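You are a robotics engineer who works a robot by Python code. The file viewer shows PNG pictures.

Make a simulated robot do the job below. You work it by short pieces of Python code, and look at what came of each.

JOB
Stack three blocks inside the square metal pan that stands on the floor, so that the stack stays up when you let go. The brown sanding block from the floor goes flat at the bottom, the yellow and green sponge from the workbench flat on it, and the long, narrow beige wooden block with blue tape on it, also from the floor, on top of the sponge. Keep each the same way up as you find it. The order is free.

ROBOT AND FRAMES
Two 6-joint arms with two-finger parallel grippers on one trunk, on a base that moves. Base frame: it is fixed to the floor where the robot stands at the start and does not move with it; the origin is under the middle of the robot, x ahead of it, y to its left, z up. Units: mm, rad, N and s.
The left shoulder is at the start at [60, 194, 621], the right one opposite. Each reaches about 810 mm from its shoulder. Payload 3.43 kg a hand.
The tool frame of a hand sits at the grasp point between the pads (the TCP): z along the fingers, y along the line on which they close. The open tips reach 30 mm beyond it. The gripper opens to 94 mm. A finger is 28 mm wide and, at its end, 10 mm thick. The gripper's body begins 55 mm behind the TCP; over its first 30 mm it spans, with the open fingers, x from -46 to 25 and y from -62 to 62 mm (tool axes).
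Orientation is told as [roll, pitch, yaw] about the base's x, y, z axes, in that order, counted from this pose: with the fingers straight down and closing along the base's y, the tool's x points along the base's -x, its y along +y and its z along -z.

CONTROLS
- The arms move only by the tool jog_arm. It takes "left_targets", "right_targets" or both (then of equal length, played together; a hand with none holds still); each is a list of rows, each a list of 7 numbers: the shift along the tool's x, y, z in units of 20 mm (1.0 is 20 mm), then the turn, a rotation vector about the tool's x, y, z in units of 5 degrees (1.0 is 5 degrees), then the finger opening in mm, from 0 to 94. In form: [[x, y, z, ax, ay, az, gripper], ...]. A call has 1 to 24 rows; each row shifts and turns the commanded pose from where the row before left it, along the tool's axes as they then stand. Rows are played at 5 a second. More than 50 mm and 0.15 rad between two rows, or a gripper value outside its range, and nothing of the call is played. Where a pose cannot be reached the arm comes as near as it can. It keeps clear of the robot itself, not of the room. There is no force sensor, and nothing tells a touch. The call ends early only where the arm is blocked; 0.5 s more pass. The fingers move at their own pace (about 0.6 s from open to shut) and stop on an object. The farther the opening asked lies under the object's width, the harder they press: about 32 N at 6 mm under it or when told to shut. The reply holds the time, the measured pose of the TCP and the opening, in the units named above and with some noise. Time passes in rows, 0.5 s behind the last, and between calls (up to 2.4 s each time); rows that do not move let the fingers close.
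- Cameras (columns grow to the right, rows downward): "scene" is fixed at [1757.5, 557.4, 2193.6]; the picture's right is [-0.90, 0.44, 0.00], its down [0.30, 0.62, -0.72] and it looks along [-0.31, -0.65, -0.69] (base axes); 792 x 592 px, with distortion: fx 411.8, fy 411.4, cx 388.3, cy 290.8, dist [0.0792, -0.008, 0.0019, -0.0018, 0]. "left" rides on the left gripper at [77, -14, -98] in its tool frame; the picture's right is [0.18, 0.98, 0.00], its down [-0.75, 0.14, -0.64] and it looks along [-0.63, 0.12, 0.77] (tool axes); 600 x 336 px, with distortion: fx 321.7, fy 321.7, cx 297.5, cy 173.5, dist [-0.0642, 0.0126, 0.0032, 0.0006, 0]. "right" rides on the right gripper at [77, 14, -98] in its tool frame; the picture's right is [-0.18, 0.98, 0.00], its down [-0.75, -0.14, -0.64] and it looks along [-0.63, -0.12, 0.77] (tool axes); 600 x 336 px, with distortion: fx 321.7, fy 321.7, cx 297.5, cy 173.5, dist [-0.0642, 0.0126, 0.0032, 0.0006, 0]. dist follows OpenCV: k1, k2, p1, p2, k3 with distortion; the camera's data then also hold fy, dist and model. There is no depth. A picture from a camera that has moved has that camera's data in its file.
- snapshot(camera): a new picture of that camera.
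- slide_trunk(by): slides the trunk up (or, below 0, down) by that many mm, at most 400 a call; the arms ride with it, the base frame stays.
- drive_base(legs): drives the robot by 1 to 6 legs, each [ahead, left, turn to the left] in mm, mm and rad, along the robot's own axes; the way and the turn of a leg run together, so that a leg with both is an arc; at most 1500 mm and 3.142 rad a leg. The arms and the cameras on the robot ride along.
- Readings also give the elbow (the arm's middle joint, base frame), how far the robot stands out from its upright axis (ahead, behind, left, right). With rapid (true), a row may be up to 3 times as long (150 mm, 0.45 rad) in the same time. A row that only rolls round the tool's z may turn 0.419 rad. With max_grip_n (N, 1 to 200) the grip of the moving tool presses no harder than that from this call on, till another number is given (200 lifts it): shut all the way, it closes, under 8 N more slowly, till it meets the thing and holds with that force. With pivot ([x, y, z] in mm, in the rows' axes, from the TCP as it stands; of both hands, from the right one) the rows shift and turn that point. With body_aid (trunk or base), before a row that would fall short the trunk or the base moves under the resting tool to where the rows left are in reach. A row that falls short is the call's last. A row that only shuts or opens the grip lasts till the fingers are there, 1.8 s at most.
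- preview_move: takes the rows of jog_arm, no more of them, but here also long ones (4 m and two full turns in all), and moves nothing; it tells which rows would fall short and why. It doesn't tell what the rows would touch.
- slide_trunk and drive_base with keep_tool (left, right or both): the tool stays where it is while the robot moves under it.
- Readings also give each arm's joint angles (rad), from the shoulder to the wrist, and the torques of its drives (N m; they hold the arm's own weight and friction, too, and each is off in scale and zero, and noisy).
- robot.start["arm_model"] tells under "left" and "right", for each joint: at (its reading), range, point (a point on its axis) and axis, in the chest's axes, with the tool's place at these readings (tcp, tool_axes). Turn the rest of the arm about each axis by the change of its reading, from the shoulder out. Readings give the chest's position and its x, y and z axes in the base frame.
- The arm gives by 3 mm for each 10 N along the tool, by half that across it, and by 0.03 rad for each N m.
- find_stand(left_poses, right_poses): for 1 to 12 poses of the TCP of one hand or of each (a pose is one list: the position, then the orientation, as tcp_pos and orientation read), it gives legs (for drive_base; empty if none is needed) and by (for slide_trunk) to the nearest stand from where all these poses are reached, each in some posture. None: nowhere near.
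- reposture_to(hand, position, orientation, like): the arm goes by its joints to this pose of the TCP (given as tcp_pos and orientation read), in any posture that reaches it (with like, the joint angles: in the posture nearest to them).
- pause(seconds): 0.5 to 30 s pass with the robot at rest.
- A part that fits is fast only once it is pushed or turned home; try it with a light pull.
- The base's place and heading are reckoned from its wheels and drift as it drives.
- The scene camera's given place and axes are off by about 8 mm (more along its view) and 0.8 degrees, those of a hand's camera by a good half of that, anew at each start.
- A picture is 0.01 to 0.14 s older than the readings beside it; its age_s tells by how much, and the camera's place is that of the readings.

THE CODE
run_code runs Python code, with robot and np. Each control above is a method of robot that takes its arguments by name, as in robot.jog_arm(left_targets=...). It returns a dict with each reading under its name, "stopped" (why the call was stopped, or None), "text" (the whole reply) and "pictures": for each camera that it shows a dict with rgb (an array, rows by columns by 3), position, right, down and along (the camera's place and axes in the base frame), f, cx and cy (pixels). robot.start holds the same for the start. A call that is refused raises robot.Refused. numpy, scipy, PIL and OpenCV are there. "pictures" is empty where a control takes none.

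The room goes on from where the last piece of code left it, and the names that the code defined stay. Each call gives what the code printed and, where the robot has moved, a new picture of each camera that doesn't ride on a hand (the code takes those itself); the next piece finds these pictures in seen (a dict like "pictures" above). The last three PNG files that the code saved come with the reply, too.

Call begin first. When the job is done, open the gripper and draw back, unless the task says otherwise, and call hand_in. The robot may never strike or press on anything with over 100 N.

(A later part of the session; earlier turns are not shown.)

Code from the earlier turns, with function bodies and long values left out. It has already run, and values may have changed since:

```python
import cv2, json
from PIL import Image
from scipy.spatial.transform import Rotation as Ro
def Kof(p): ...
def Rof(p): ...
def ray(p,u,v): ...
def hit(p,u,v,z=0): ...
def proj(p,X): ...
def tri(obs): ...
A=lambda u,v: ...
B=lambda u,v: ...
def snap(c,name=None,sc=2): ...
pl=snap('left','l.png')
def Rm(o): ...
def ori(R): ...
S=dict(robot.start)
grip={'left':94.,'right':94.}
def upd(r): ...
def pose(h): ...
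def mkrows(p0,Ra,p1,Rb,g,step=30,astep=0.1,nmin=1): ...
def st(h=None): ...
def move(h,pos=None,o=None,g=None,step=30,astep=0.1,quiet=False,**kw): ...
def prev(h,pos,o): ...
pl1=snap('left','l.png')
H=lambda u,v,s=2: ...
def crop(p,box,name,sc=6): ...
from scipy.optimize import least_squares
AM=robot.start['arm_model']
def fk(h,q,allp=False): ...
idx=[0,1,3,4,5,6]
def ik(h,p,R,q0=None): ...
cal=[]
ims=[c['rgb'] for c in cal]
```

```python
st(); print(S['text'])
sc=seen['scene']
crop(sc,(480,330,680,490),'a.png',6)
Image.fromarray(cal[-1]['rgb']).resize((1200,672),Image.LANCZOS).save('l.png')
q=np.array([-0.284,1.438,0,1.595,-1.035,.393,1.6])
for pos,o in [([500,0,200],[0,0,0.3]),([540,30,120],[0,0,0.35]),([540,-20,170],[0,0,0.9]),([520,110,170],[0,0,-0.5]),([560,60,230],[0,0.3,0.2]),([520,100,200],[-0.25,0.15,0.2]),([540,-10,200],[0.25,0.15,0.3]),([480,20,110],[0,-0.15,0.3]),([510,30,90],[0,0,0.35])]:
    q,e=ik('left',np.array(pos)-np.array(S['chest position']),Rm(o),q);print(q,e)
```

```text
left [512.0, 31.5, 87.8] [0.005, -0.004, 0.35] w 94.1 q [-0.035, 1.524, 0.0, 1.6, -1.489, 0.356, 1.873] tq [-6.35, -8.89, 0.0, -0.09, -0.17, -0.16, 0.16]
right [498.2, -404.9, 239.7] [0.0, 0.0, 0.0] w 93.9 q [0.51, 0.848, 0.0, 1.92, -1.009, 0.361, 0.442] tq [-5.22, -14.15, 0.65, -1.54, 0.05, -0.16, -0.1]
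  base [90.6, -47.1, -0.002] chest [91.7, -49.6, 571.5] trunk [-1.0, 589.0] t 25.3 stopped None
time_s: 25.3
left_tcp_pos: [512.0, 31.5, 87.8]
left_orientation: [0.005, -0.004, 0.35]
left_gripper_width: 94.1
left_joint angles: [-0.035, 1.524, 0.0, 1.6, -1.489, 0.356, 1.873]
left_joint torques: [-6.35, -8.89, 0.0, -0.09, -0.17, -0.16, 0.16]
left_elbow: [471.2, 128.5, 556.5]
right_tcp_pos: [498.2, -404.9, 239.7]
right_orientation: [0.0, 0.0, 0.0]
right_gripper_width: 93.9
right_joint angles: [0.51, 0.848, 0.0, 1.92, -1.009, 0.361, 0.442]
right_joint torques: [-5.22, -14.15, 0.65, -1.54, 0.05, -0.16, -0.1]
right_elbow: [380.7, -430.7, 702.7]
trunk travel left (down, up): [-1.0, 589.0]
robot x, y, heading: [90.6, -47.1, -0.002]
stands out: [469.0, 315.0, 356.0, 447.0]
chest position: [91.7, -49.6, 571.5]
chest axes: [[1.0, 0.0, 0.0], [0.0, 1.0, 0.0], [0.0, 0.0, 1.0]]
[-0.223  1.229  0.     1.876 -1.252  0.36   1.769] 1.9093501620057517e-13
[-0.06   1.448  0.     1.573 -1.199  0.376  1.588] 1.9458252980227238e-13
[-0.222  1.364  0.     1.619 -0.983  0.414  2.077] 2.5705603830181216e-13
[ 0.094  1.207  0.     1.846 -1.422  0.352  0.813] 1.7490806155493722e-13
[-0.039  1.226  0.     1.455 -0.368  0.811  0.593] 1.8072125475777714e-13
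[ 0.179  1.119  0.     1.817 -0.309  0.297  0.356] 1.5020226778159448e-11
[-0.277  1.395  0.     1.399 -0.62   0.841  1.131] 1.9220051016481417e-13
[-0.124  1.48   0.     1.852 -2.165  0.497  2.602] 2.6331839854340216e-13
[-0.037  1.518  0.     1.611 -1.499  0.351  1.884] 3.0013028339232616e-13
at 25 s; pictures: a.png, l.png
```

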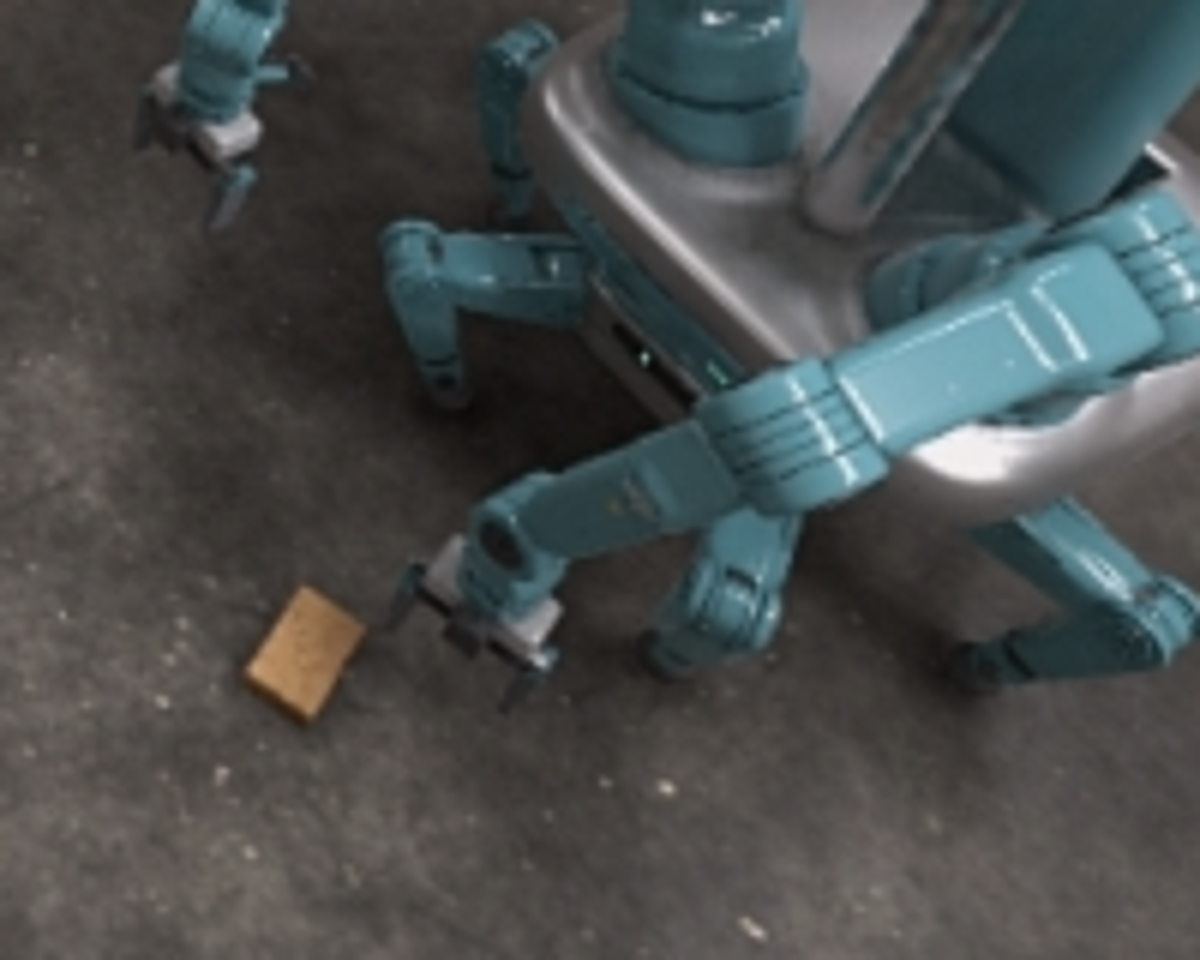

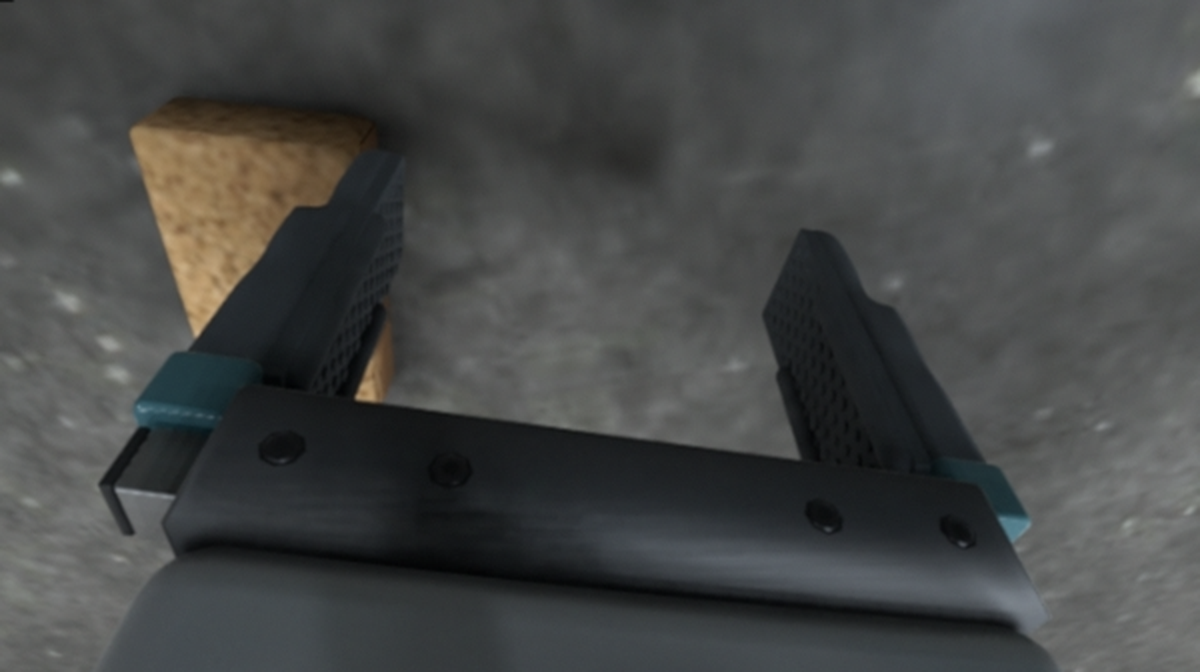

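```python
def corr(p,d):
    q=dict(p);R=Rof(p);U,_,Vt=np.linalg.svd(R);R=U@Vt
    R2=R@Ro.from_rotvec(d[:3]).as_matrix()
    q['position']=np.array(p['position'])+R@d[3:6];q['right'],q['down'],q['along']=R2.T;return q
def rays(p,uv):
    n=cv2.undistortPointsIter(np.array(uv,float).reshape(-1,1,2),Kof(p),np.array(p['dist'],float),None,None,(3,100,1e-9))[:,0]
    return np.c_[n,np.ones(len(n))]@Rof(p).T
def hits(p,uv,z=0):
    d=rays(p,uv);o=np.array(p['position'],float);return o+d*((z-o[2])/d[:,2])[:,None]
def ortho(p,x0,x1,y0,y1,z,res=1.0,img=None):
    xs=np.arange(x1,x0,-res);ys=np.arange(y1,y0,-res)
    X,Y=np.meshgrid(xs,ys,indexing='ij');P=np.c_[X.ravel(),Y.ravel(),np.full(X.size,z)]
    c=(P-np.array(p['position']))@np.linalg.inv(Rof(p)).T
    x=c[:,0]/c[:,2];y=c[:,1]/c[:,2];r2=x*x+y*y;k1,k2,p1,p2,k3=p['dist']
    f=1+k1*r2+k2*r2*r2+k3*r2**3
    u=(x*f+2*p1*x*y+p2*(r2+2*x*x))*p['f']+p['cx'];v=(y*f+p1*(r2+2*y*y)+2*p2*x*y)*p.get('fy',p['f'])+p['cy']
    bad=(c[:,2]<=0)|(r2>2.0);u[bad]=-10
    return cv2.remap(p['rgb'] if img is None else img,u.reshape(X.shape).astype(np.float32),v.reshape(X.shape).astype(np.float32),cv2.INTER_CUBIC if img is None else cv2.INTER_NEAREST)
# gripper mask (left cam, open)
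gm=np.full((336,600),255,np.uint8)
cv2.fillPoly(gm,[np.array([(45,336),(45,240),(62,190),(90,165),(140,98),(178,68),(208,70),(208,135),(190,195),(392,220),(376,155),(398,108),(422,110),(495,225),(522,255),(532,336)])],0)
tracks=[]
def blockmask(p):
    hsv=cv2.cvtColor(p['rgb'],cv2.COLOR_RGB2HSV);return ((hsv[...,1]>70)&(hsv[...,0]<30)&(hsv[...,2]>120)).astype(np.uint8)*255
def match(views,x0,x1,y0,y1,z,res,maskf,win=14,srch=14,n=150,thr=.75):
    O=[cv2.GaussianBlur(cv2.cvtColor(ortho(v,x0,x1,y0,y1,z,res),cv2.COLOR_RGB2GRAY).astype(np.float32),(0,0),1) for v in views]
    M=[cv2.erode(ortho(v,x0,x1,y0,y1,z,res,maskf(v)),np.ones((2*win+1,2*win+1),np.uint8),borderValue=0) for v in views]
    out=[]
    for i in range(len(views)):
        pts=cv2.goodFeaturesToTrack(O[i],n,0.01,12,mask=M[i])
        if pts is None: continue
        for c,r in pts[:,0].astype(int):
            if min(r,c)<win+srch or r>=O[i].shape[0]-win-srch or c>=O[i].shape[1]-win-srch: continue
            T=O[i][r-win:r+win+1,c-win:c+win+1]
            for j in range(i+1,len(views)):
                if not M[j][r,c]: continue
                m=cv2.matchTemplate(O[j][r-win-srch:r+win+srch+1,c-win-srch:c+win+srch+1],T,cv2.TM_CCOEFF_NORMED)
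                a,b=np.unravel_index(m.argmax(),m.shape)
                if m[a,b]<thr or a in(0,2*srch) or b in(0,2*srch): continue
                da=.5*(m[a-1,b]-m[a+1,b])/(m[a-1,b]-2*m[a,b]+m[a+1,b]);db=.5*(m[a,b-1]-m[a,b+1])/(m[a,b-1]-2*m[a,b]+m[a,b+1])
                Pi=[x1-r*res,y1-c*res,z];Pj=[x1-(r+a-srch+da)*res,y1-(c+b-srch+db)*res,z]
                out.append((i,j,*proj(views[i],Pi)[0],*proj(views[j],Pj)[0]))
    return np.array(out)
mf=match(cal,380,950,-300,400,0,1.0,lambda v:gm&~cv2.dilate(blockmask(v),np.ones((35,35),np.uint8)),thr=.82)
mb=match(cal[:8],460,650,-50,140,22,0.5,lambda v:gm&blockmask(v),win=12,srch=20,thr=.7)
print(len(mf),len(mb))
def res(x,free=False):
    V=[corr(v,x[:6]) for v in cal];out=[]
    for M,z in((mf,x[7] if free else 0),(mb,x[6])):
        a=np.zeros((len(M),3));b=a.copy()
        for k,v in enumerate(V):
            s=M[:,0]==k
            if s.any(): a[s]=hits(v,M[s,2:4],z)
            s=M[:,1]==k
            if s.any(): b[s]=hits(v,M[s,4:6],z)
        out.append((a-b)[:,:2].ravel())
    return np.r_[np.concatenate(out),x[:3]/0.008,x[3:6]/4]
for free in(False,True):
    x0=np.r_[np.zeros(6),22,0];r=least_squares(res,x0,loss='soft_l1',f_scale=1,x_scale=[.01]*3+[1]*5,args=(free,))
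    print(r.x,np.median(abs(res(x0))),np.median(abs(r.fun)))
    if not free: DL=r.x[:6].copy()
```

```text
968 1577
[ -0.007   0.001  -0.006   0.447   3.336 -11.921  30.036   0.   ] 1.267923234135587 0.6078290244706572
[ -0.006  -0.     -0.002   0.845   4.883 -15.382  31.432   3.015] 1.267923234135587 0.5591807881081792
at 25 s; pictures: none, as the robot has not moved
```

```python
def res2(x,free=False):
    V=[corr(v,x[:6]+x[8+6*k:14+6*k]) for k,v in enumerate(cal)];out=[]
    for M,z in((mf,x[7] if free else 0),(mb,x[6])):
        a=np.zeros((len(M),3));b=a.copy()
        for k,v in enumerate(V):
            s=M[:,0]==k
            if s.any(): a[s]=hits(v,M[s,2:4],z)
            s=M[:,1]==k
            if s.any(): b[s]=hits(v,M[s,4:6],z)
        out.append((a-b)[:,:2].ravel()/1.0)
    e=np.concatenate(out); e=np.sign(e)*np.sqrt(np.log1p(e*e))
    return np.r_[e,x[:3]/0.008,x[3:6]/4,x[7]/5,(x[8:].reshape(-1,6)/[.002,.002,.002,.5,.5,.5]).ravel()]
for free in(False,True):
    x0=np.r_[np.zeros(6),25,0,np.zeros(6*9)];r=least_squares(res2,x0,x_scale=[.01]*3+[1]*5+[.01,.01,.01,1,1,1]*9,args=(free,))
    print(r.x[:8]*[1e3,1e3,1e3,1,1,1,1,1],np.median(abs(r.fun)));print(r.x[8:].reshape(-1,6)*[1e3,1e3,1e3,1,1,1])
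    if not free: DL=r.x[:6].copy()
p0,Rt=pose('left')
im=cv2.resize(cal[-1]['rgb'],None,fx=3,fy=3,interpolation=cv2.INTER_CUBIC)
im=np.clip(im.astype(float)*1.8,0,255).astype(np.uint8)
for d,col in((np.zeros(6),(255,0,0)),(DL,(0,255,0))):
    v=corr(cal[-1],d)
    for y in(-47,47,-57,57):
        for x in(-14,14):
          for z in (30,):
            u=proj(v,p0+Rt@[x,y,z])[0];cv2.circle(im,tuple(int(a) for a in (u+.5)*3),3,col,-1)
Image.fromarray(im).save('a.png')
```

```text
[-7.105  5.484 -5.515 -0.485  2.979 -9.881 29.067 -0.   ] 0.06614796464795598
[[-0.775  0.013  1.441 -0.012 -0.045  0.571]
 [ 0.451  2.037 -1.946  0.056 -0.177 -0.475]
 [-0.088  0.847 -1.132  0.392  0.225 -0.495]
 [ 1.833  0.082  0.759  0.227 -0.58   0.617]
 [-0.204 -0.047  0.663  0.339  0.334 -0.013]
 [ 0.605  0.103  1.934  0.233  0.05  -0.391]
 [-1.004 -1.175 -0.121 -0.907 -0.234  0.48 ]
 [-0.96  -0.176 -1.877 -0.025  0.255 -0.116]
 [-0.301 -1.342 -0.067 -0.31   0.219 -0.333]]
[ -7.017   5.501  -5.499  -0.496   3.398 -10.407  29.759   0.719] 0.06573202941607884
[[-0.792  0.029  1.444 -0.025 -0.017  0.584]
 [ 0.421  2.045 -1.945  0.051 -0.16  -0.481]
 [-0.163  0.9   -1.124  0.386  0.232 -0.484]
 [ 1.749  0.001  0.742  0.231 -0.562  0.648]
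 [ 0.023 -0.052  0.677  0.367  0.263 -0.088]
 [ 0.721  0.075  1.899  0.088 -0.01  -0.431]
 [-0.972 -1.122 -0.088 -0.747 -0.265  0.48 ]
 [-1.06  -0.186 -1.879 -0.049  0.336 -0.05 ]
 [-0.364 -1.347 -0.069 -0.309  0.238 -0.34 ]]
at 25 s; pictures: a.png
```

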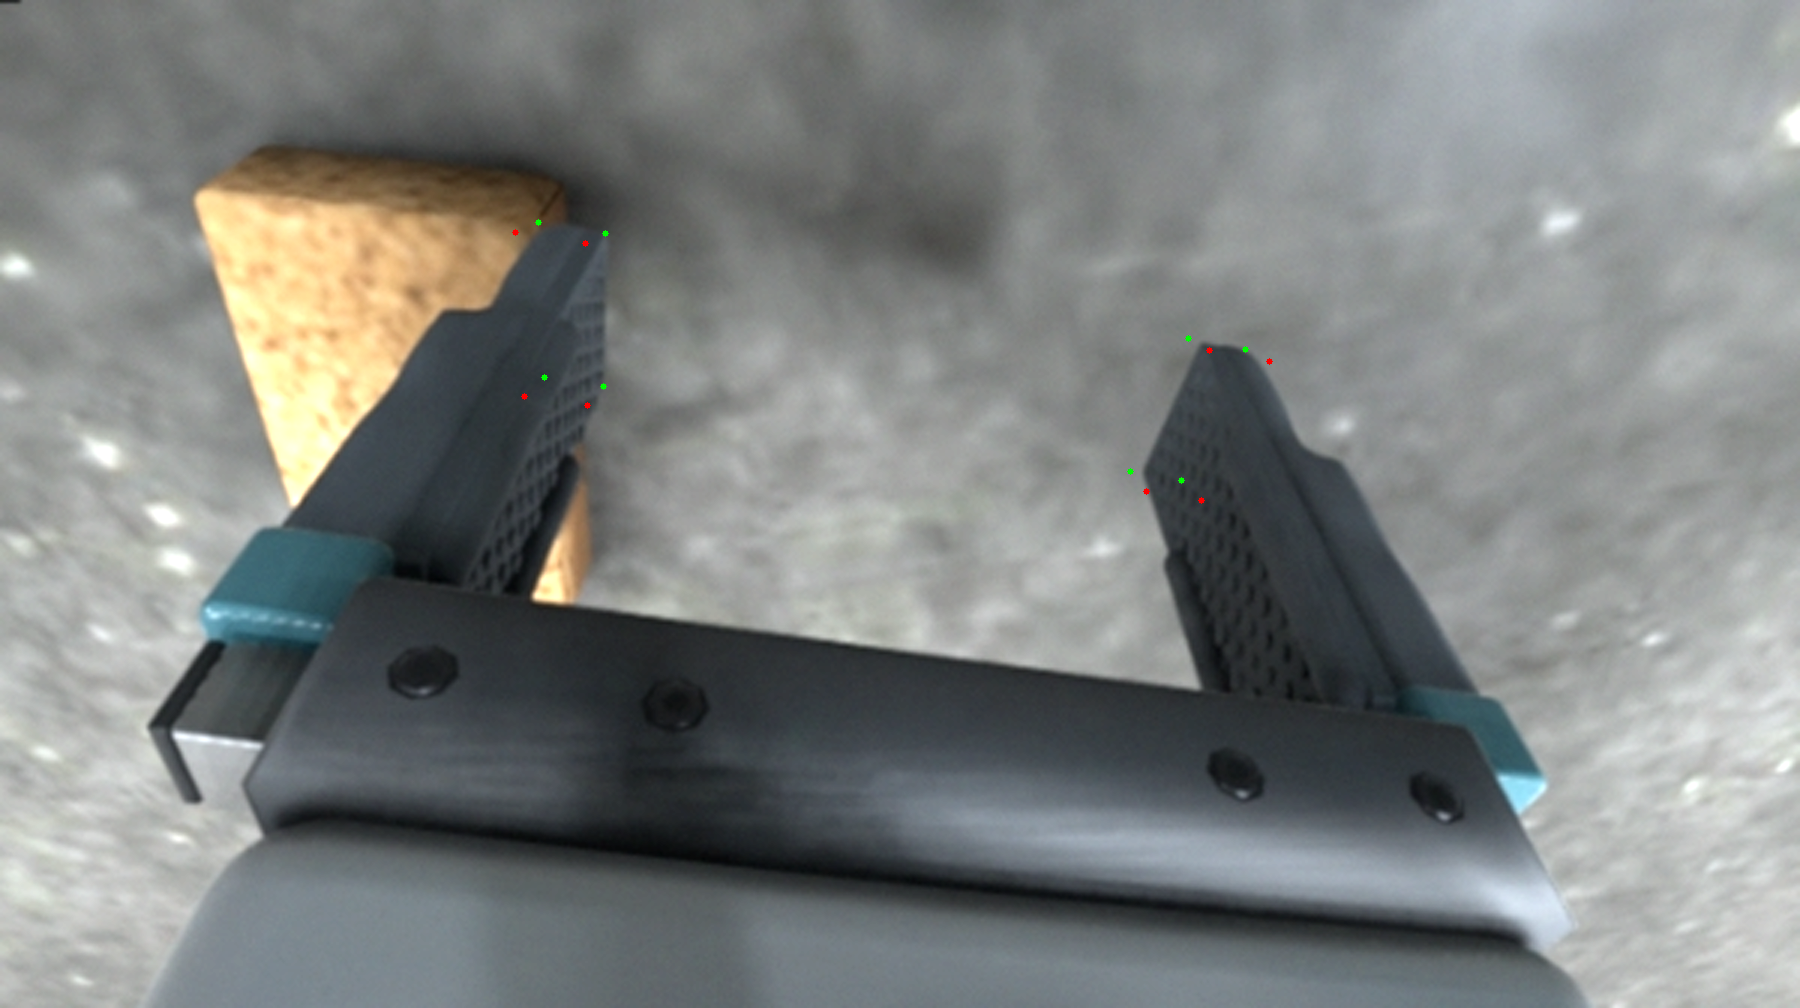

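```python
def look(name='l.png',sc=2,wait=True):
    if wait: upd(robot.pause(seconds=0.5))
    return corr(snap('left',name,sc),DL)
v=corr(cal[-1],DL)
print([hit(v,*H(*q,3),29) for q in [(195,195),(530,225)]],[hit(v,*H(*q,3),0) for q in [(265,146),(560,182)]])
move('left',[512,31,160],[0,0,0.35],quiet=True)
move('left',[560,-40,130],[0,0,0.3])
v1=look()
Image.fromarray(ortho(v1,500,720,-150,70,29,0.25)).save('a.png')
```

```text
[array([560.982, -86.787,  29.   ]), array([535.832, -30.905,  29.   ])] [array([563.172, -88.05 ,   0.   ]), array([539.957, -31.81 ,   0.   ])]
left [558.5, -41.3, 129.2] [0.002, 0.004, 0.294] w 94.1 q [-0.223, 1.524, 0.0, 1.389, -0.855, 0.457, 1.332] tq [-6.37, -10.36, -0.03, -1.32, -0.17, -0.12, 0.2]
  base [90.6, -47.1, -0.002] chest [91.7, -49.6, 571.5] trunk [-1.0, 589.0] t 28.2 stopped None
at 29 s; pictures: scene, l.png, a.png
```

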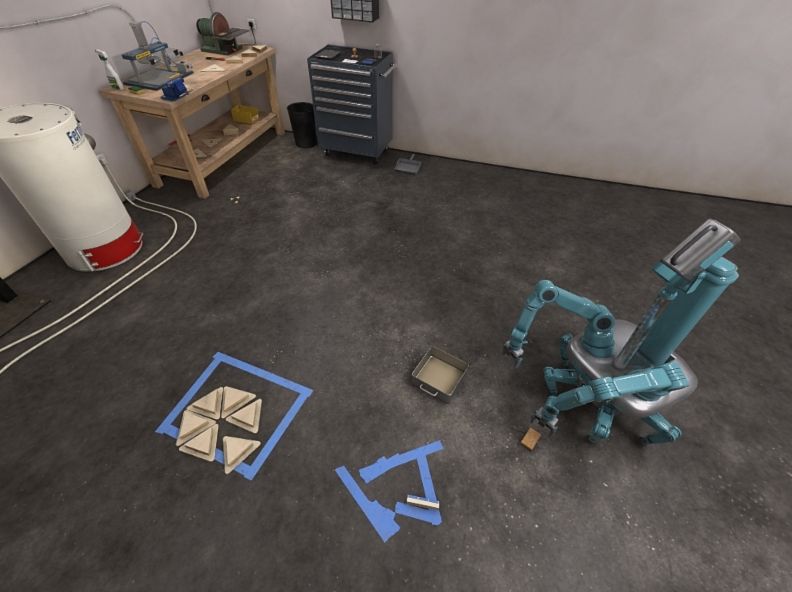

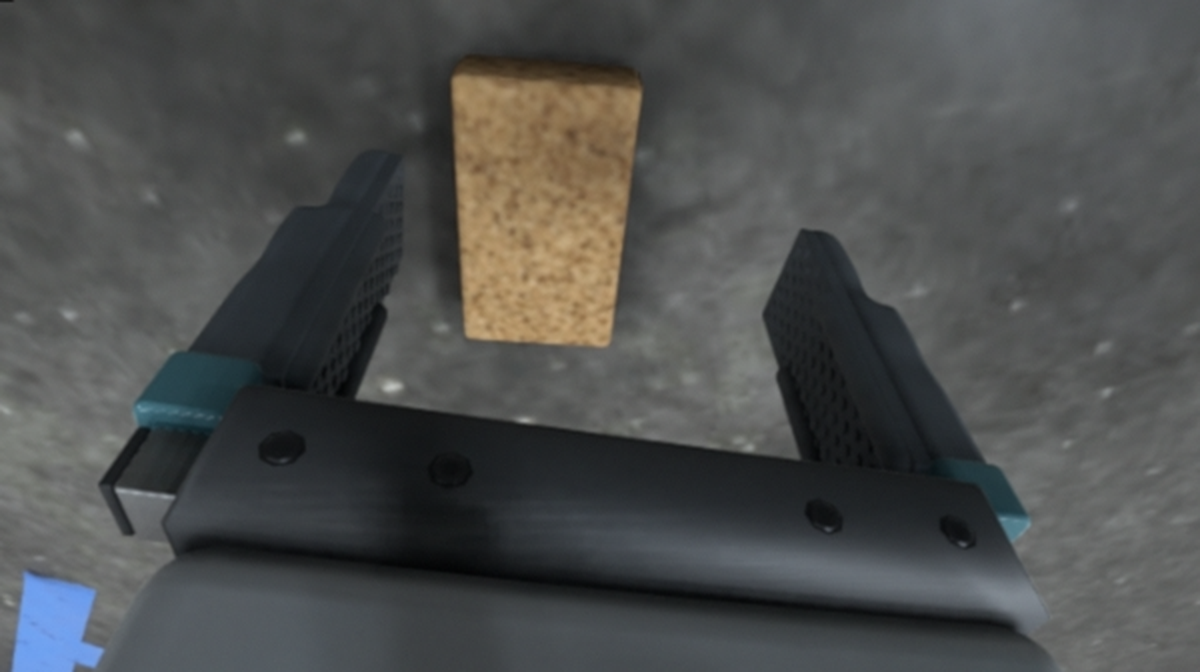

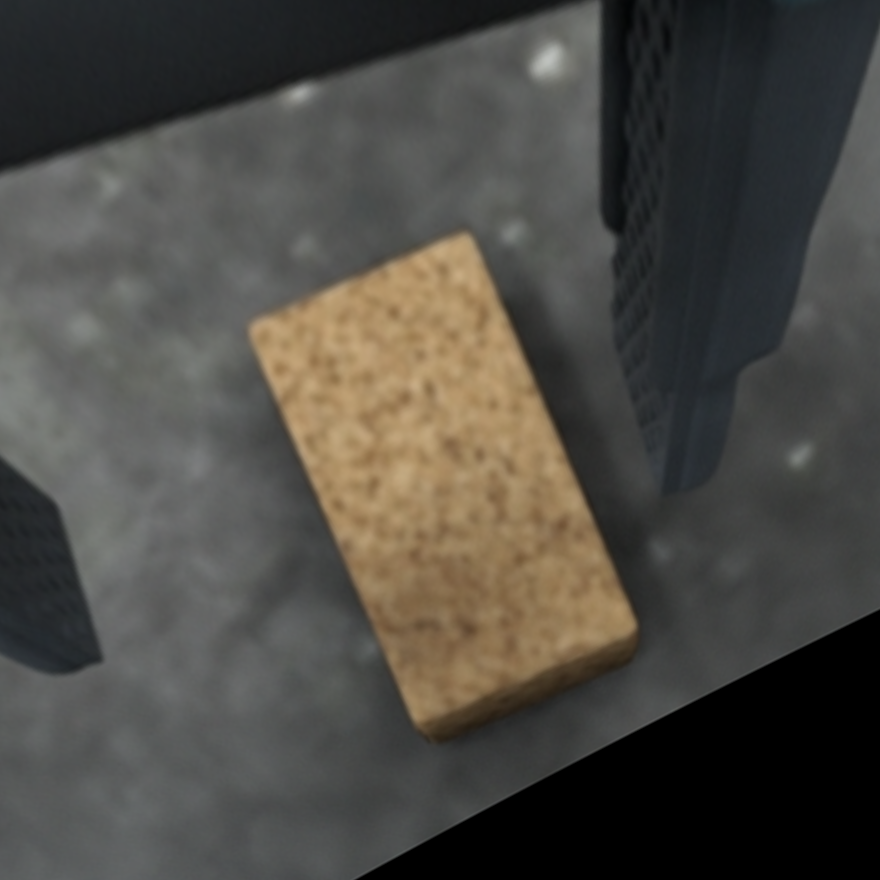

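```python
upd(robot.drive_base(legs=[[50,-60,0]])); st()
move('left',[585,-47,110],[0,0,0.403])
v1=look()
def rect(p,x0,x1,y0,y1,z,maskf,res=.25,name='a.png'):
    O=ortho(p,x0,x1,y0,y1,z,res);m=maskf(O).astype(np.uint8)
    m=cv2.morphologyEx(m,cv2.MORPH_CLOSE,np.ones((9,9),np.uint8));m=cv2.morphologyEx(m,cv2.MORPH_OPEN,np.ones((9,9),np.uint8))
    cs,_=cv2.findContours(m,cv2.RETR_EXTERNAL,cv2.CHAIN_APPROX_NONE);c=max(cs,key=cv2.contourArea)
    rc=cv2.minAreaRect(c);bx=cv2.boxPoints(rc);cv2.polylines(O,[bx.astype(np.int32)],True,(255,0,0),1);Image.fromarray(O).save(name)
    W=np.c_[x1-bx[:,1]*res,y1-bx[:,0]*res];a=W[1]-W[0];b=W[2]-W[1]
    if np.linalg.norm(a)<np.linalg.norm(b):a,b=b,a
    return W.mean(0),np.arctan(a[1]/a[0]),np.linalg.norm(a),np.linalg.norm(b)
def cork(O):
    h=cv2.cvtColor(O,cv2.COLOR_RGB2HSV);return (h[...,1]>70)&(h[...,0]<30)&(h[...,2]>115)
print(rect(v1,500,720,-150,70,29,cork))
```

```text
left [608.8, -99.2, 129.1] [0.002, 0.004, 0.294] w 94.1 q [-0.22, 1.525, 0.0, 1.388, -0.857, 0.457, 1.33] tq [-6.8, -10.31, 0.29, -1.31, -0.23, -0.23, 0.16]
right [548.9, -464.3, 240.8] [0.0, 0.0, 0.0] w 93.9 q [0.511, 0.848, 0.0, 1.918, -1.007, 0.361, 0.438] tq [-5.17, -14.76, 0.5, -2.01, 0.04, -0.12, -0.03]
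  base [142.7, -110.3, -0.001] chest [141.5, -109.6, 571.7] trunk [-1.0, 589.0] t 30.8 stopped None
left [584.9, -47.3, 110.8] [-0.001, 0.006, 0.399] w 94.1 q [-0.094, 1.496, 0.0, 1.536, -1.182, 0.374, 1.653] tq [-6.83, -9.05, -0.08, -0.52, -0.24, -0.06, 0.17]
  base [142.4, -110.1, -0.001] chest [141.2, -109.5, 571.7] trunk [-1.0, 589.0] t 31.9 stopped None
(array([601.58 , -40.151], dtype=float32), np.float32(0.4018707), np.float32(109.44463), np.float32(61.472366))
at 32 s; pictures: scene, l.png, a.png
```

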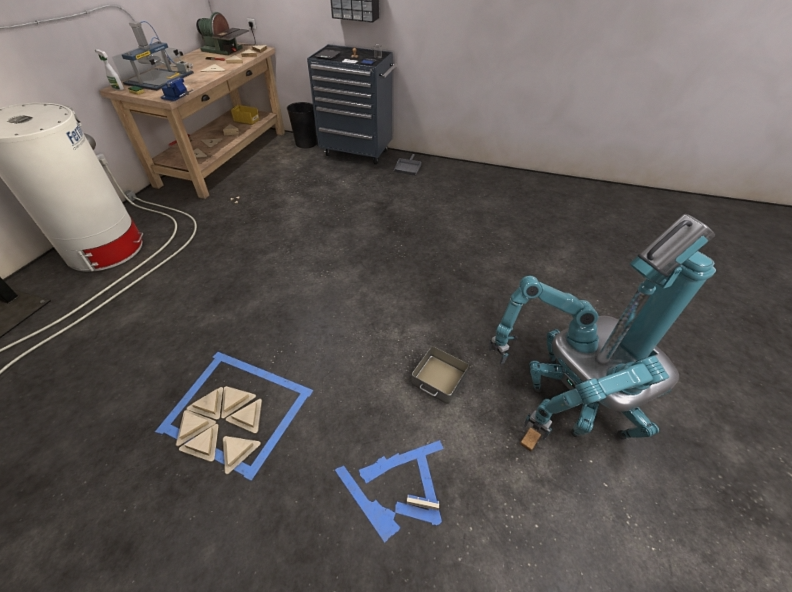

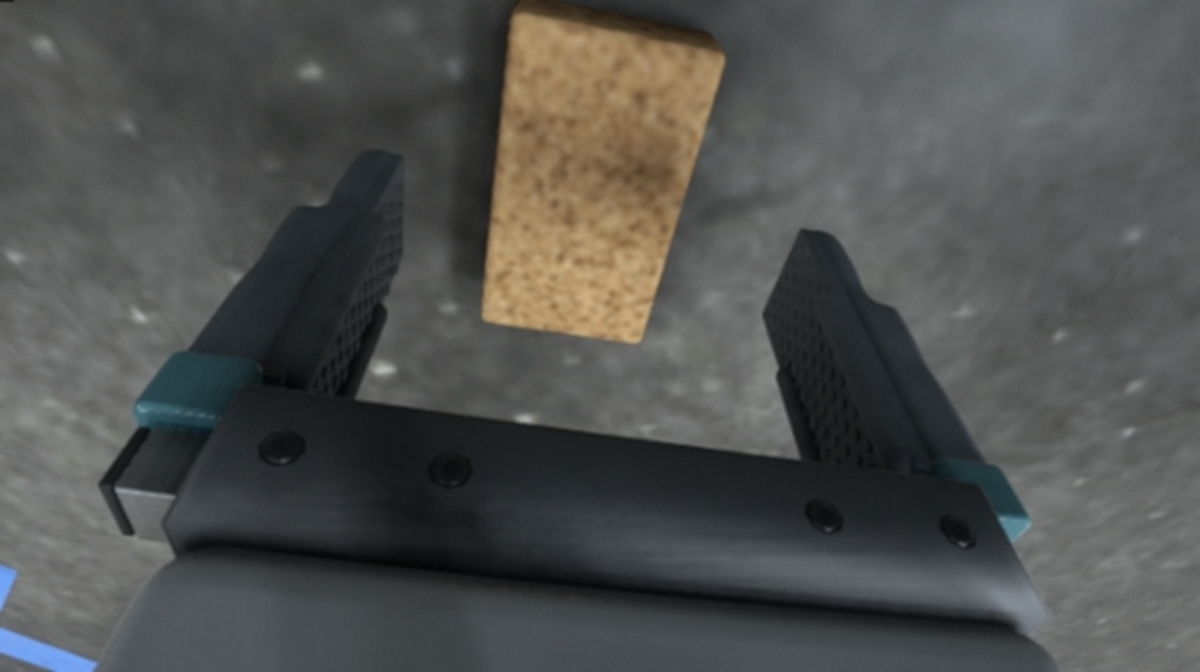

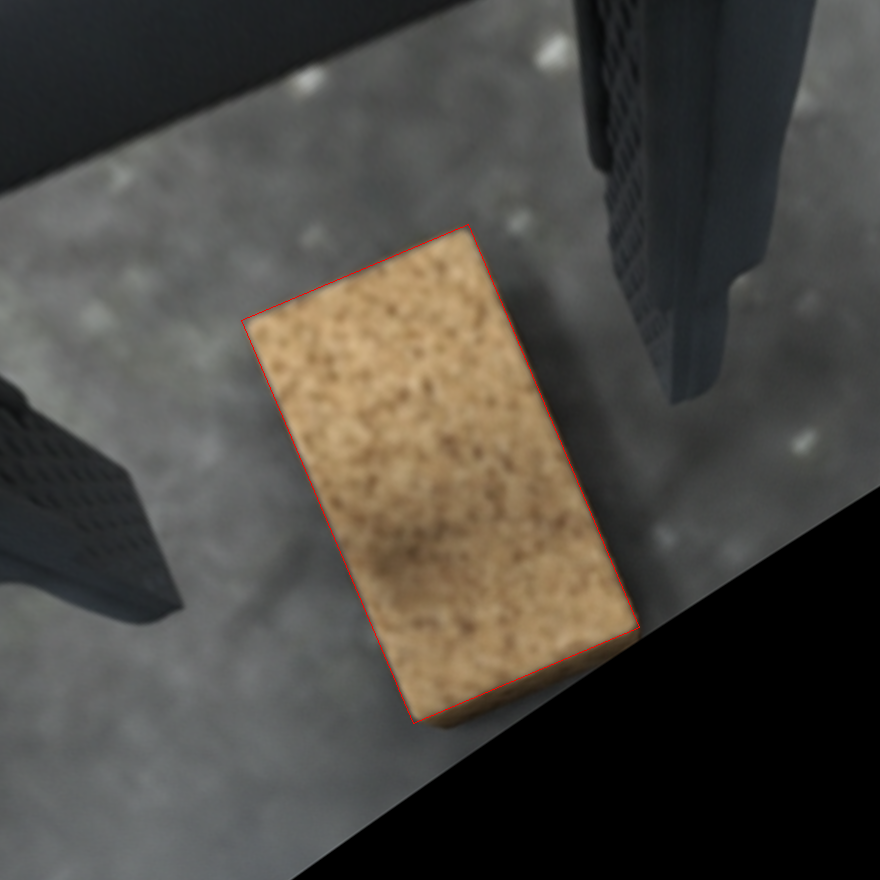

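```python
move('left',[601.3,-40.3,75],[0,0,0.402],step=15)
v=look('r.png')
print(rect(v,500,720,-150,70,29,cork))
```

```text
left [601.6, -38.5, 74.3] [-0.001, -0.004, 0.404] w 94.1 q [-0.044, 1.607, 0.0, 1.361, -1.112, 0.394, 1.529] tq [-6.47, -9.53, -0.16, -0.99, -0.21, -0.15, 0.19]
  base [142.4, -110.0, -0.001] chest [141.2, -109.4, 571.7] trunk [-1.0, 589.0] t 33.4 stopped None
(array([600.338, -40.623], dtype=float32), np.float32(0.40489182), np.float32(107.67127), np.float32(60.36813))
at 34 s; pictures: scene, r.png, a.png
```

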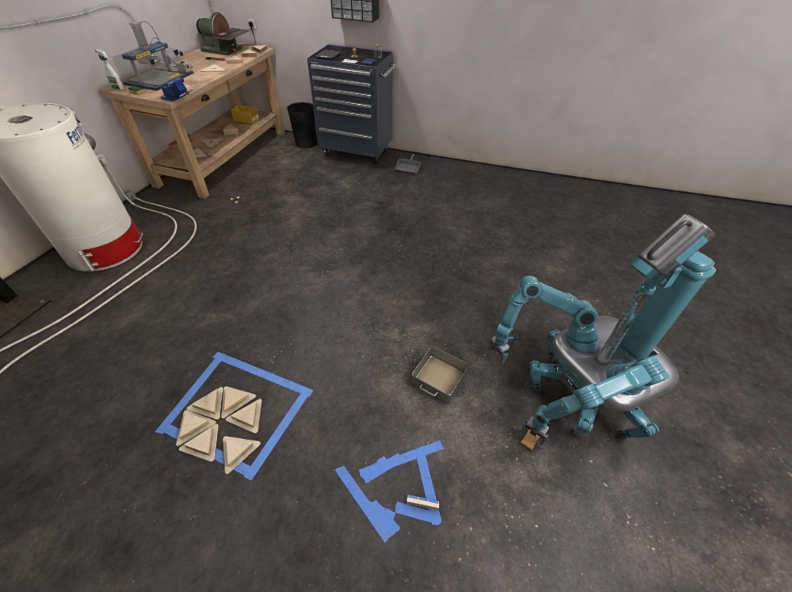

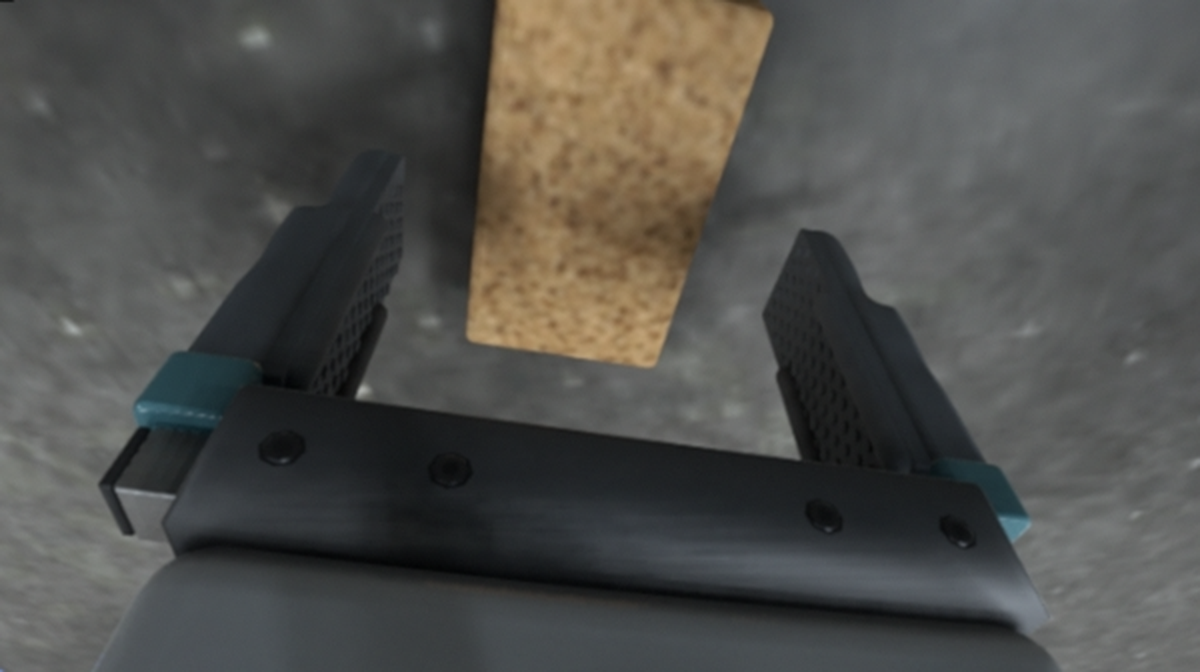

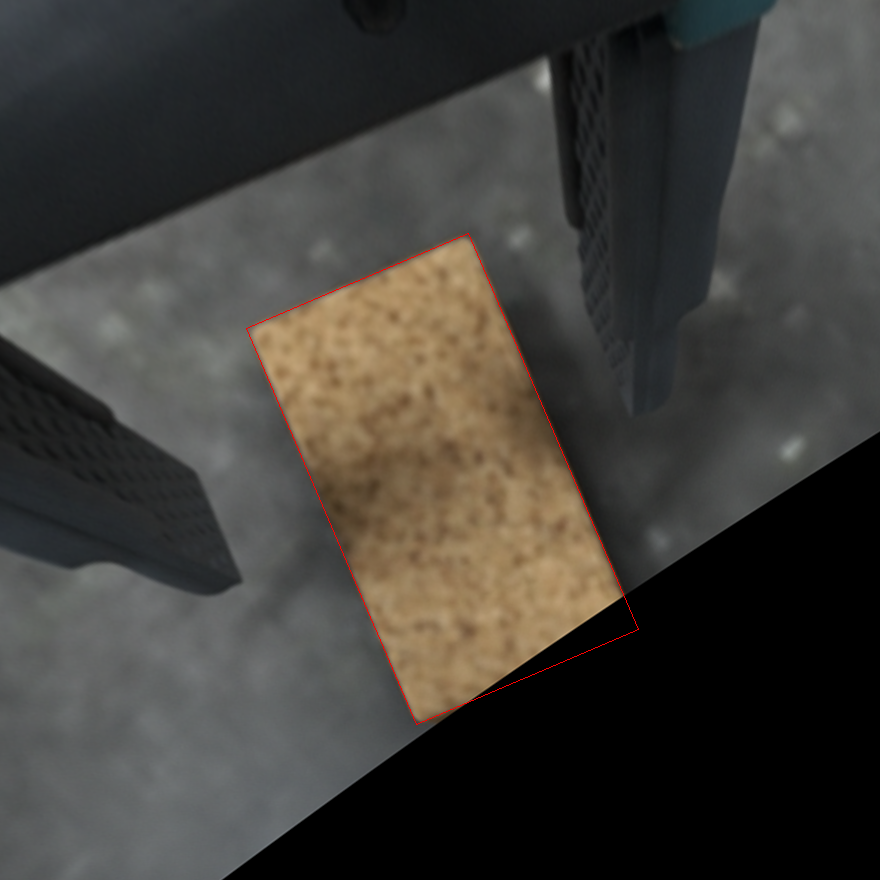

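```python
def setgrip(h,g,**kw):
    grip[h]=g
    r=upd(robot.jog_arm(**{h+'_targets':[[0,0,0,0,0,0,float(g)]]},**kw))
    r=upd(robot.jog_arm(**{h+'_targets':[[0,0,0,0,0,0,float(g)]]*2}));st(h)
move('left',[600.7,-40.5,36],[0,0,0.403],step=8)
v=look('r.png')
setgrip('left',0,max_grip_n=20)
g_sand=pose('left')
vg=look('a.png')
move('left',[600.7,-40.5,70],[0,0,0.403],step=10)
move('left',[590,-30,220],[0,0,0.403],step=25)
v=look('l.png')
```

```text
left [599.8, -40.4, 34.8] [-0.004, 0.002, 0.404] w 94.1 q [-0.01, 1.731, 0.0, 1.211, -1.061, 0.396, 1.44] tq [-6.57, -9.48, -0.01, -1.02, -0.25, -0.16, 0.17]
  base [142.4, -110.0, -0.001] chest [141.2, -109.4, 571.7] trunk [-1.0, 589.0] t 35.5 stopped None
left [599.8, -40.5, 34.9] [-0.004, 0.002, 0.406] w 61.0 q [-0.01, 1.731, 0.0, 1.213, -1.065, 0.396, 1.443] tq [-6.96, -9.52, 0.19, -1.24, -0.1, -0.18, 0.13]
  base [142.4, -110.0, -0.001] chest [141.2, -109.4, 571.6] trunk [-1.0, 589.0] t 37.9 stopped None
left [600.8, -40.8, 71.8] [0.006, 0.0, 0.406] w 61.0 q [-0.047, 1.621, 0.0, 1.34, -1.079, 0.405, 1.499] tq [-5.81, -9.08, 0.07, -1.32, -0.08, -0.04, -0.01]
  base [142.4, -110.0, -0.001] chest [141.2, -109.4, 571.6] trunk [-1.0, 589.0] t 39.7 stopped None
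left [591.7, -27.7, 220.1] [-0.003, 0.0, 0.397] w 61.0 q [-0.145, 1.166, 0.0, 1.785, -0.983, 0.417, 1.491] tq [-6.26, -9.33, 0.14, -1.2, -0.05, -0.06, 0.07]
  base [142.4, -110.0, -0.001] chest [141.3, -109.4, 571.6] trunk [-1.0, 589.0] t 41.4 stopped None
at 42 s; pictures: scene, r.png, a.png, l.png
```

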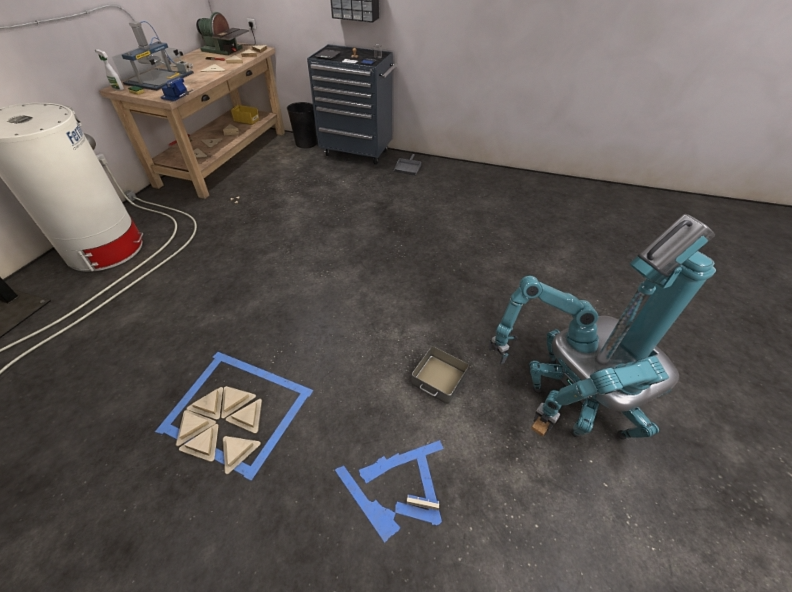

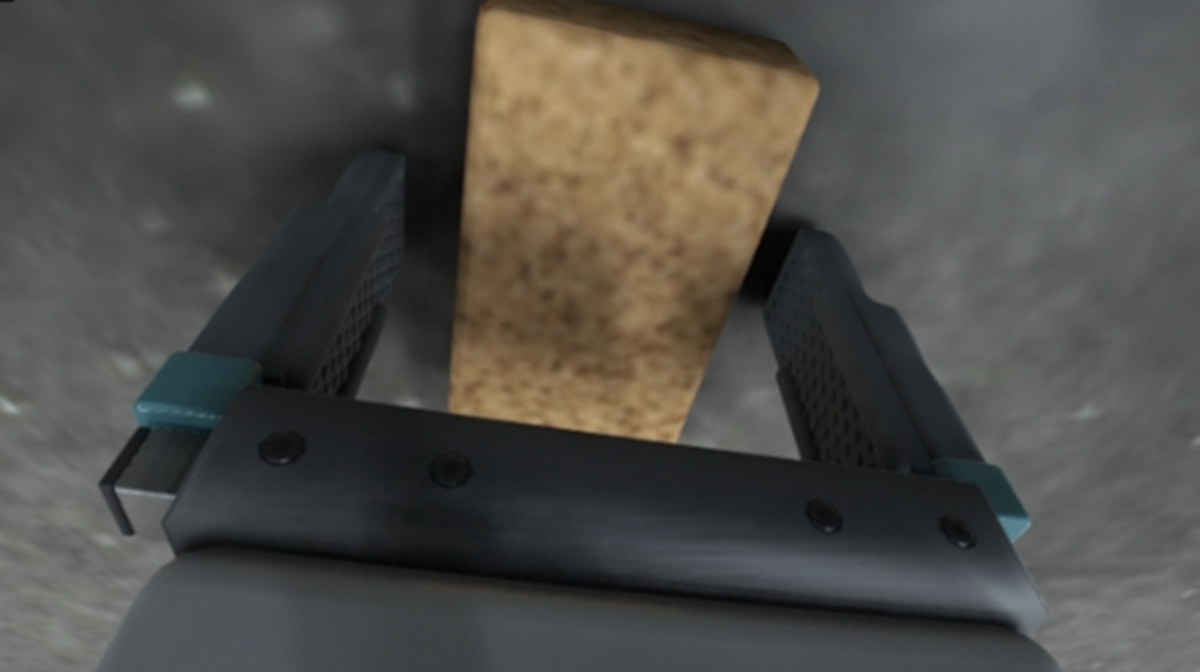

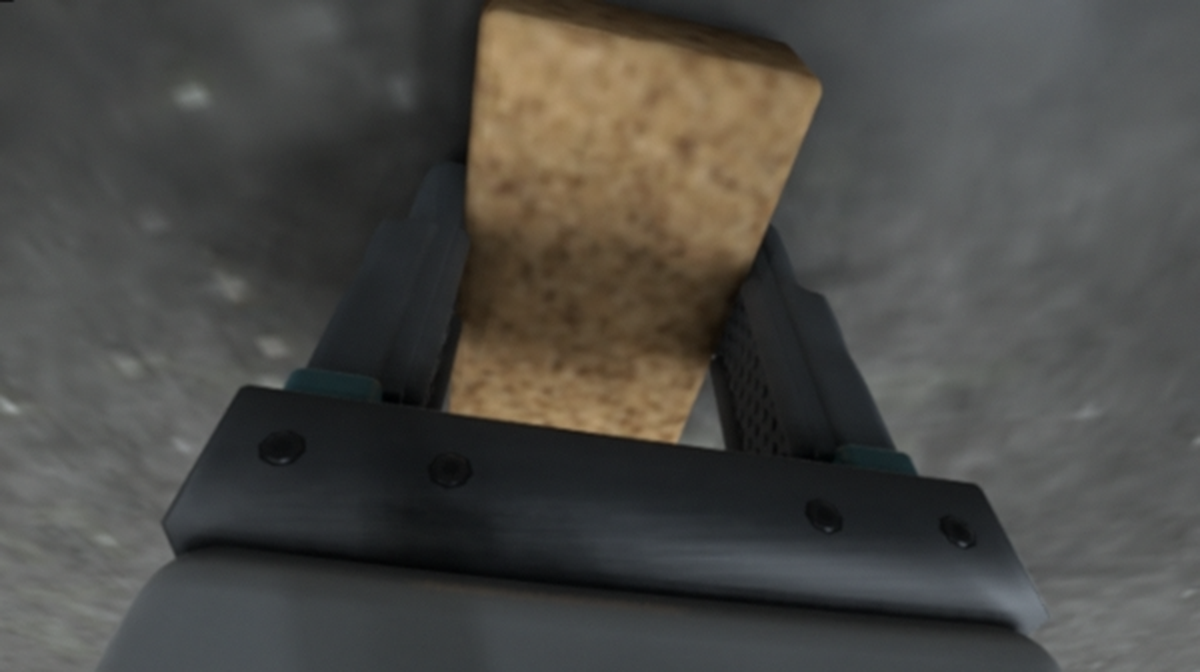

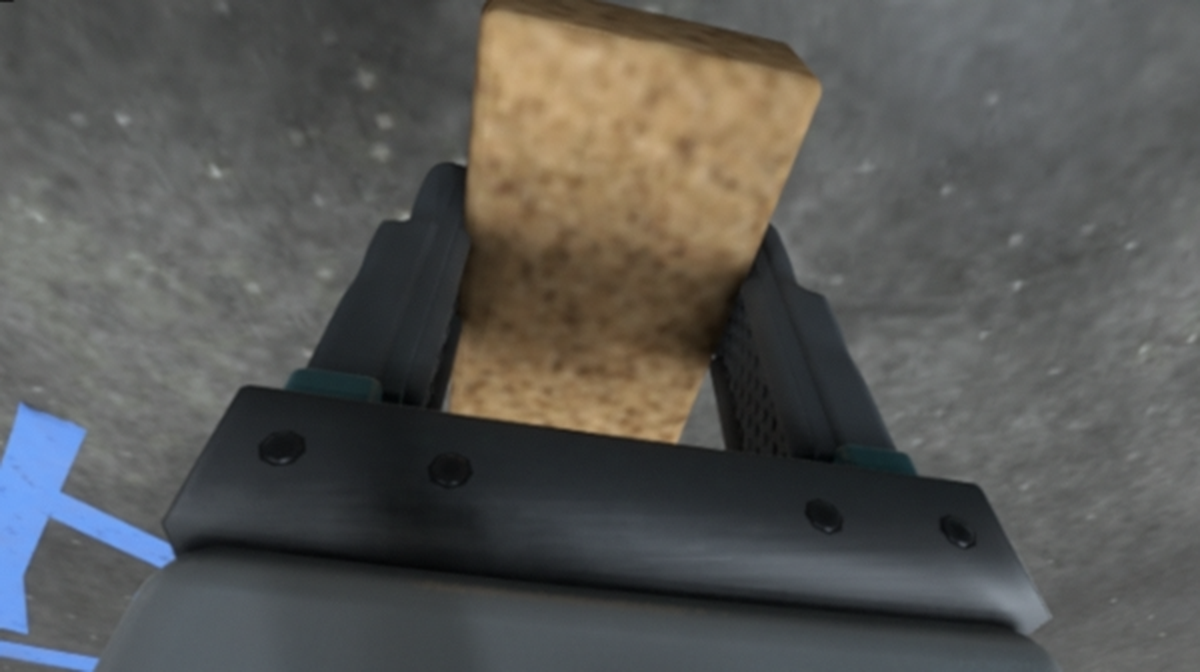

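```python
def base(): return np.array(S['robot x, y, heading'],float)
def goto(x,y,th,turn_first=True):
    b=base();dth=(th-b[2]+np.pi)%(2*np.pi)-np.pi
    hd=th if turn_first else b[2]
    d=np.array([x,y])-b[:2];c,s=np.cos(hd),np.sin(hd);a,l=c*d[0]+s*d[1],-s*d[0]+c*d[1]
    n=int(np.ceil(np.hypot(a,l)/1400));tr=[[float(a/n),float(l/n),0.]]*n if np.hypot(a,l)>3 else []
    tn=[[0.,0.,float(dth)]] if abs(dth)>.005 else []
    r=upd(robot.drive_base(legs=tn+tr if turn_first else tr+tn))
    if r['stopped']: print(r['text'])
    st('left');return r
def rel(a,l,z):
    b=base();c,s=np.cos(b[2]),np.sin(b[2]);return np.array([b[0]+c*a-s*l,b[1]+s*a+c*l,z])
move('left',rel(430,150,280),[0,0,0.0])
goto(460-51,-258+86,-1.035)
v1=look('l.png')
```

```text
left [570.0, 37.5, 279.2] [-0.003, -0.001, -0.003] w 61.0 q [-0.04, 0.906, 0.0, 2.009, -0.99, 0.419, 0.986] tq [-6.8, -7.91, 0.16, -1.55, -0.21, -0.02, 0.18]
  base [142.4, -110.0, -0.001] chest [141.3, -109.5, 571.6] trunk [-1.0, 589.0] t 43.3 stopped None
left [745.3, -484.4, 279.7] [-0.001, -0.003, -1.067] w 61.0 q [-0.04, 0.908, 0.0, 2.011, -0.995, 0.417, 0.991] tq [-6.07, -8.61, 0.1, -1.13, -0.08, -0.12, 0.15]
  base [408.9, -180.7, -1.066] chest [407.9, -180.1, 572.1] trunk [-1.0, 589.0] t 53.7 stopped None
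at 54 s; pictures: scene, l.png
```

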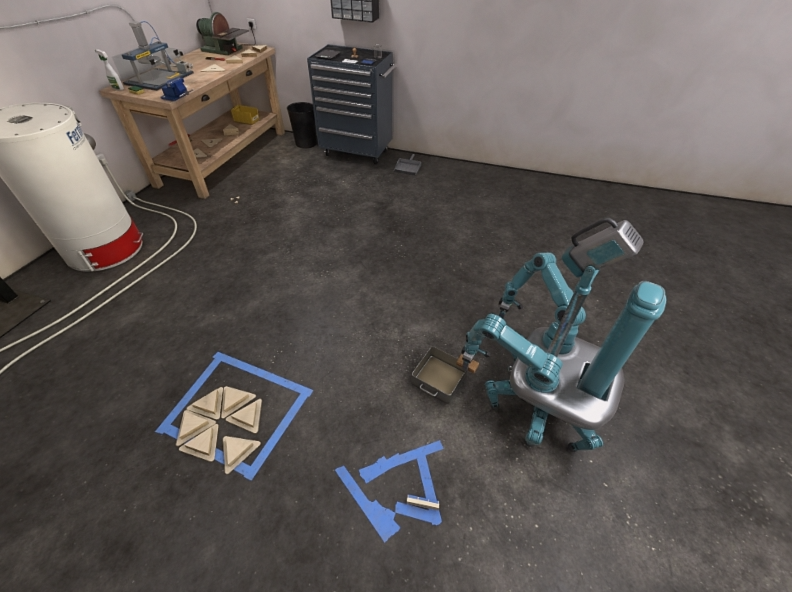

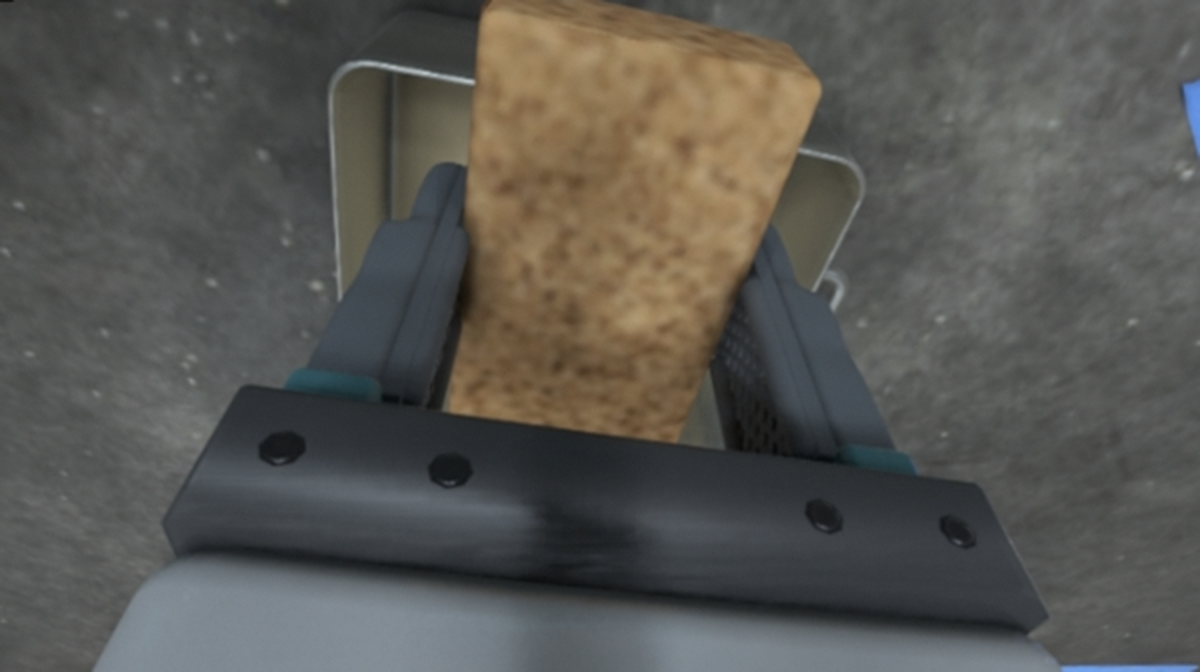

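```python
th=base()[2]
move('left',rel(520,400,300),[0,0.25,th]); va=look('l.png')
move('left',rel(520,-60,300),[0,0.25,th]); vb=look('r.png')
```

```text
left [1011.0, -442.1, 300.8] [0.0, 0.253, -1.064] w 61.2 q [0.401, 1.086, 0.0, 1.03, -0.454, 1.175, -0.148] tq [-6.88, -11.51, 0.34, -3.92, -0.23, 0.22, 0.17]
  base [409.1, -180.6, -1.066] chest [408.2, -180.1, 572.2] trunk [-1.0, 589.0] t 56.5 stopped None
left [606.1, -665.5, 301.6] [0.001, 0.251, -1.064] w 61.4 q [-0.401, 1.447, 0.0, 0.848, -0.225, 1.232, 0.56] tq [-7.4, -12.01, 0.1, -3.33, 0.01, 0.08, 0.08]
  base [409.2, -180.5, -1.066] chest [408.1, -180.0, 572.2] trunk [-1.0, 589.0] t 60.7 stopped None
at 61 s; pictures: scene, l.png, r.png
```

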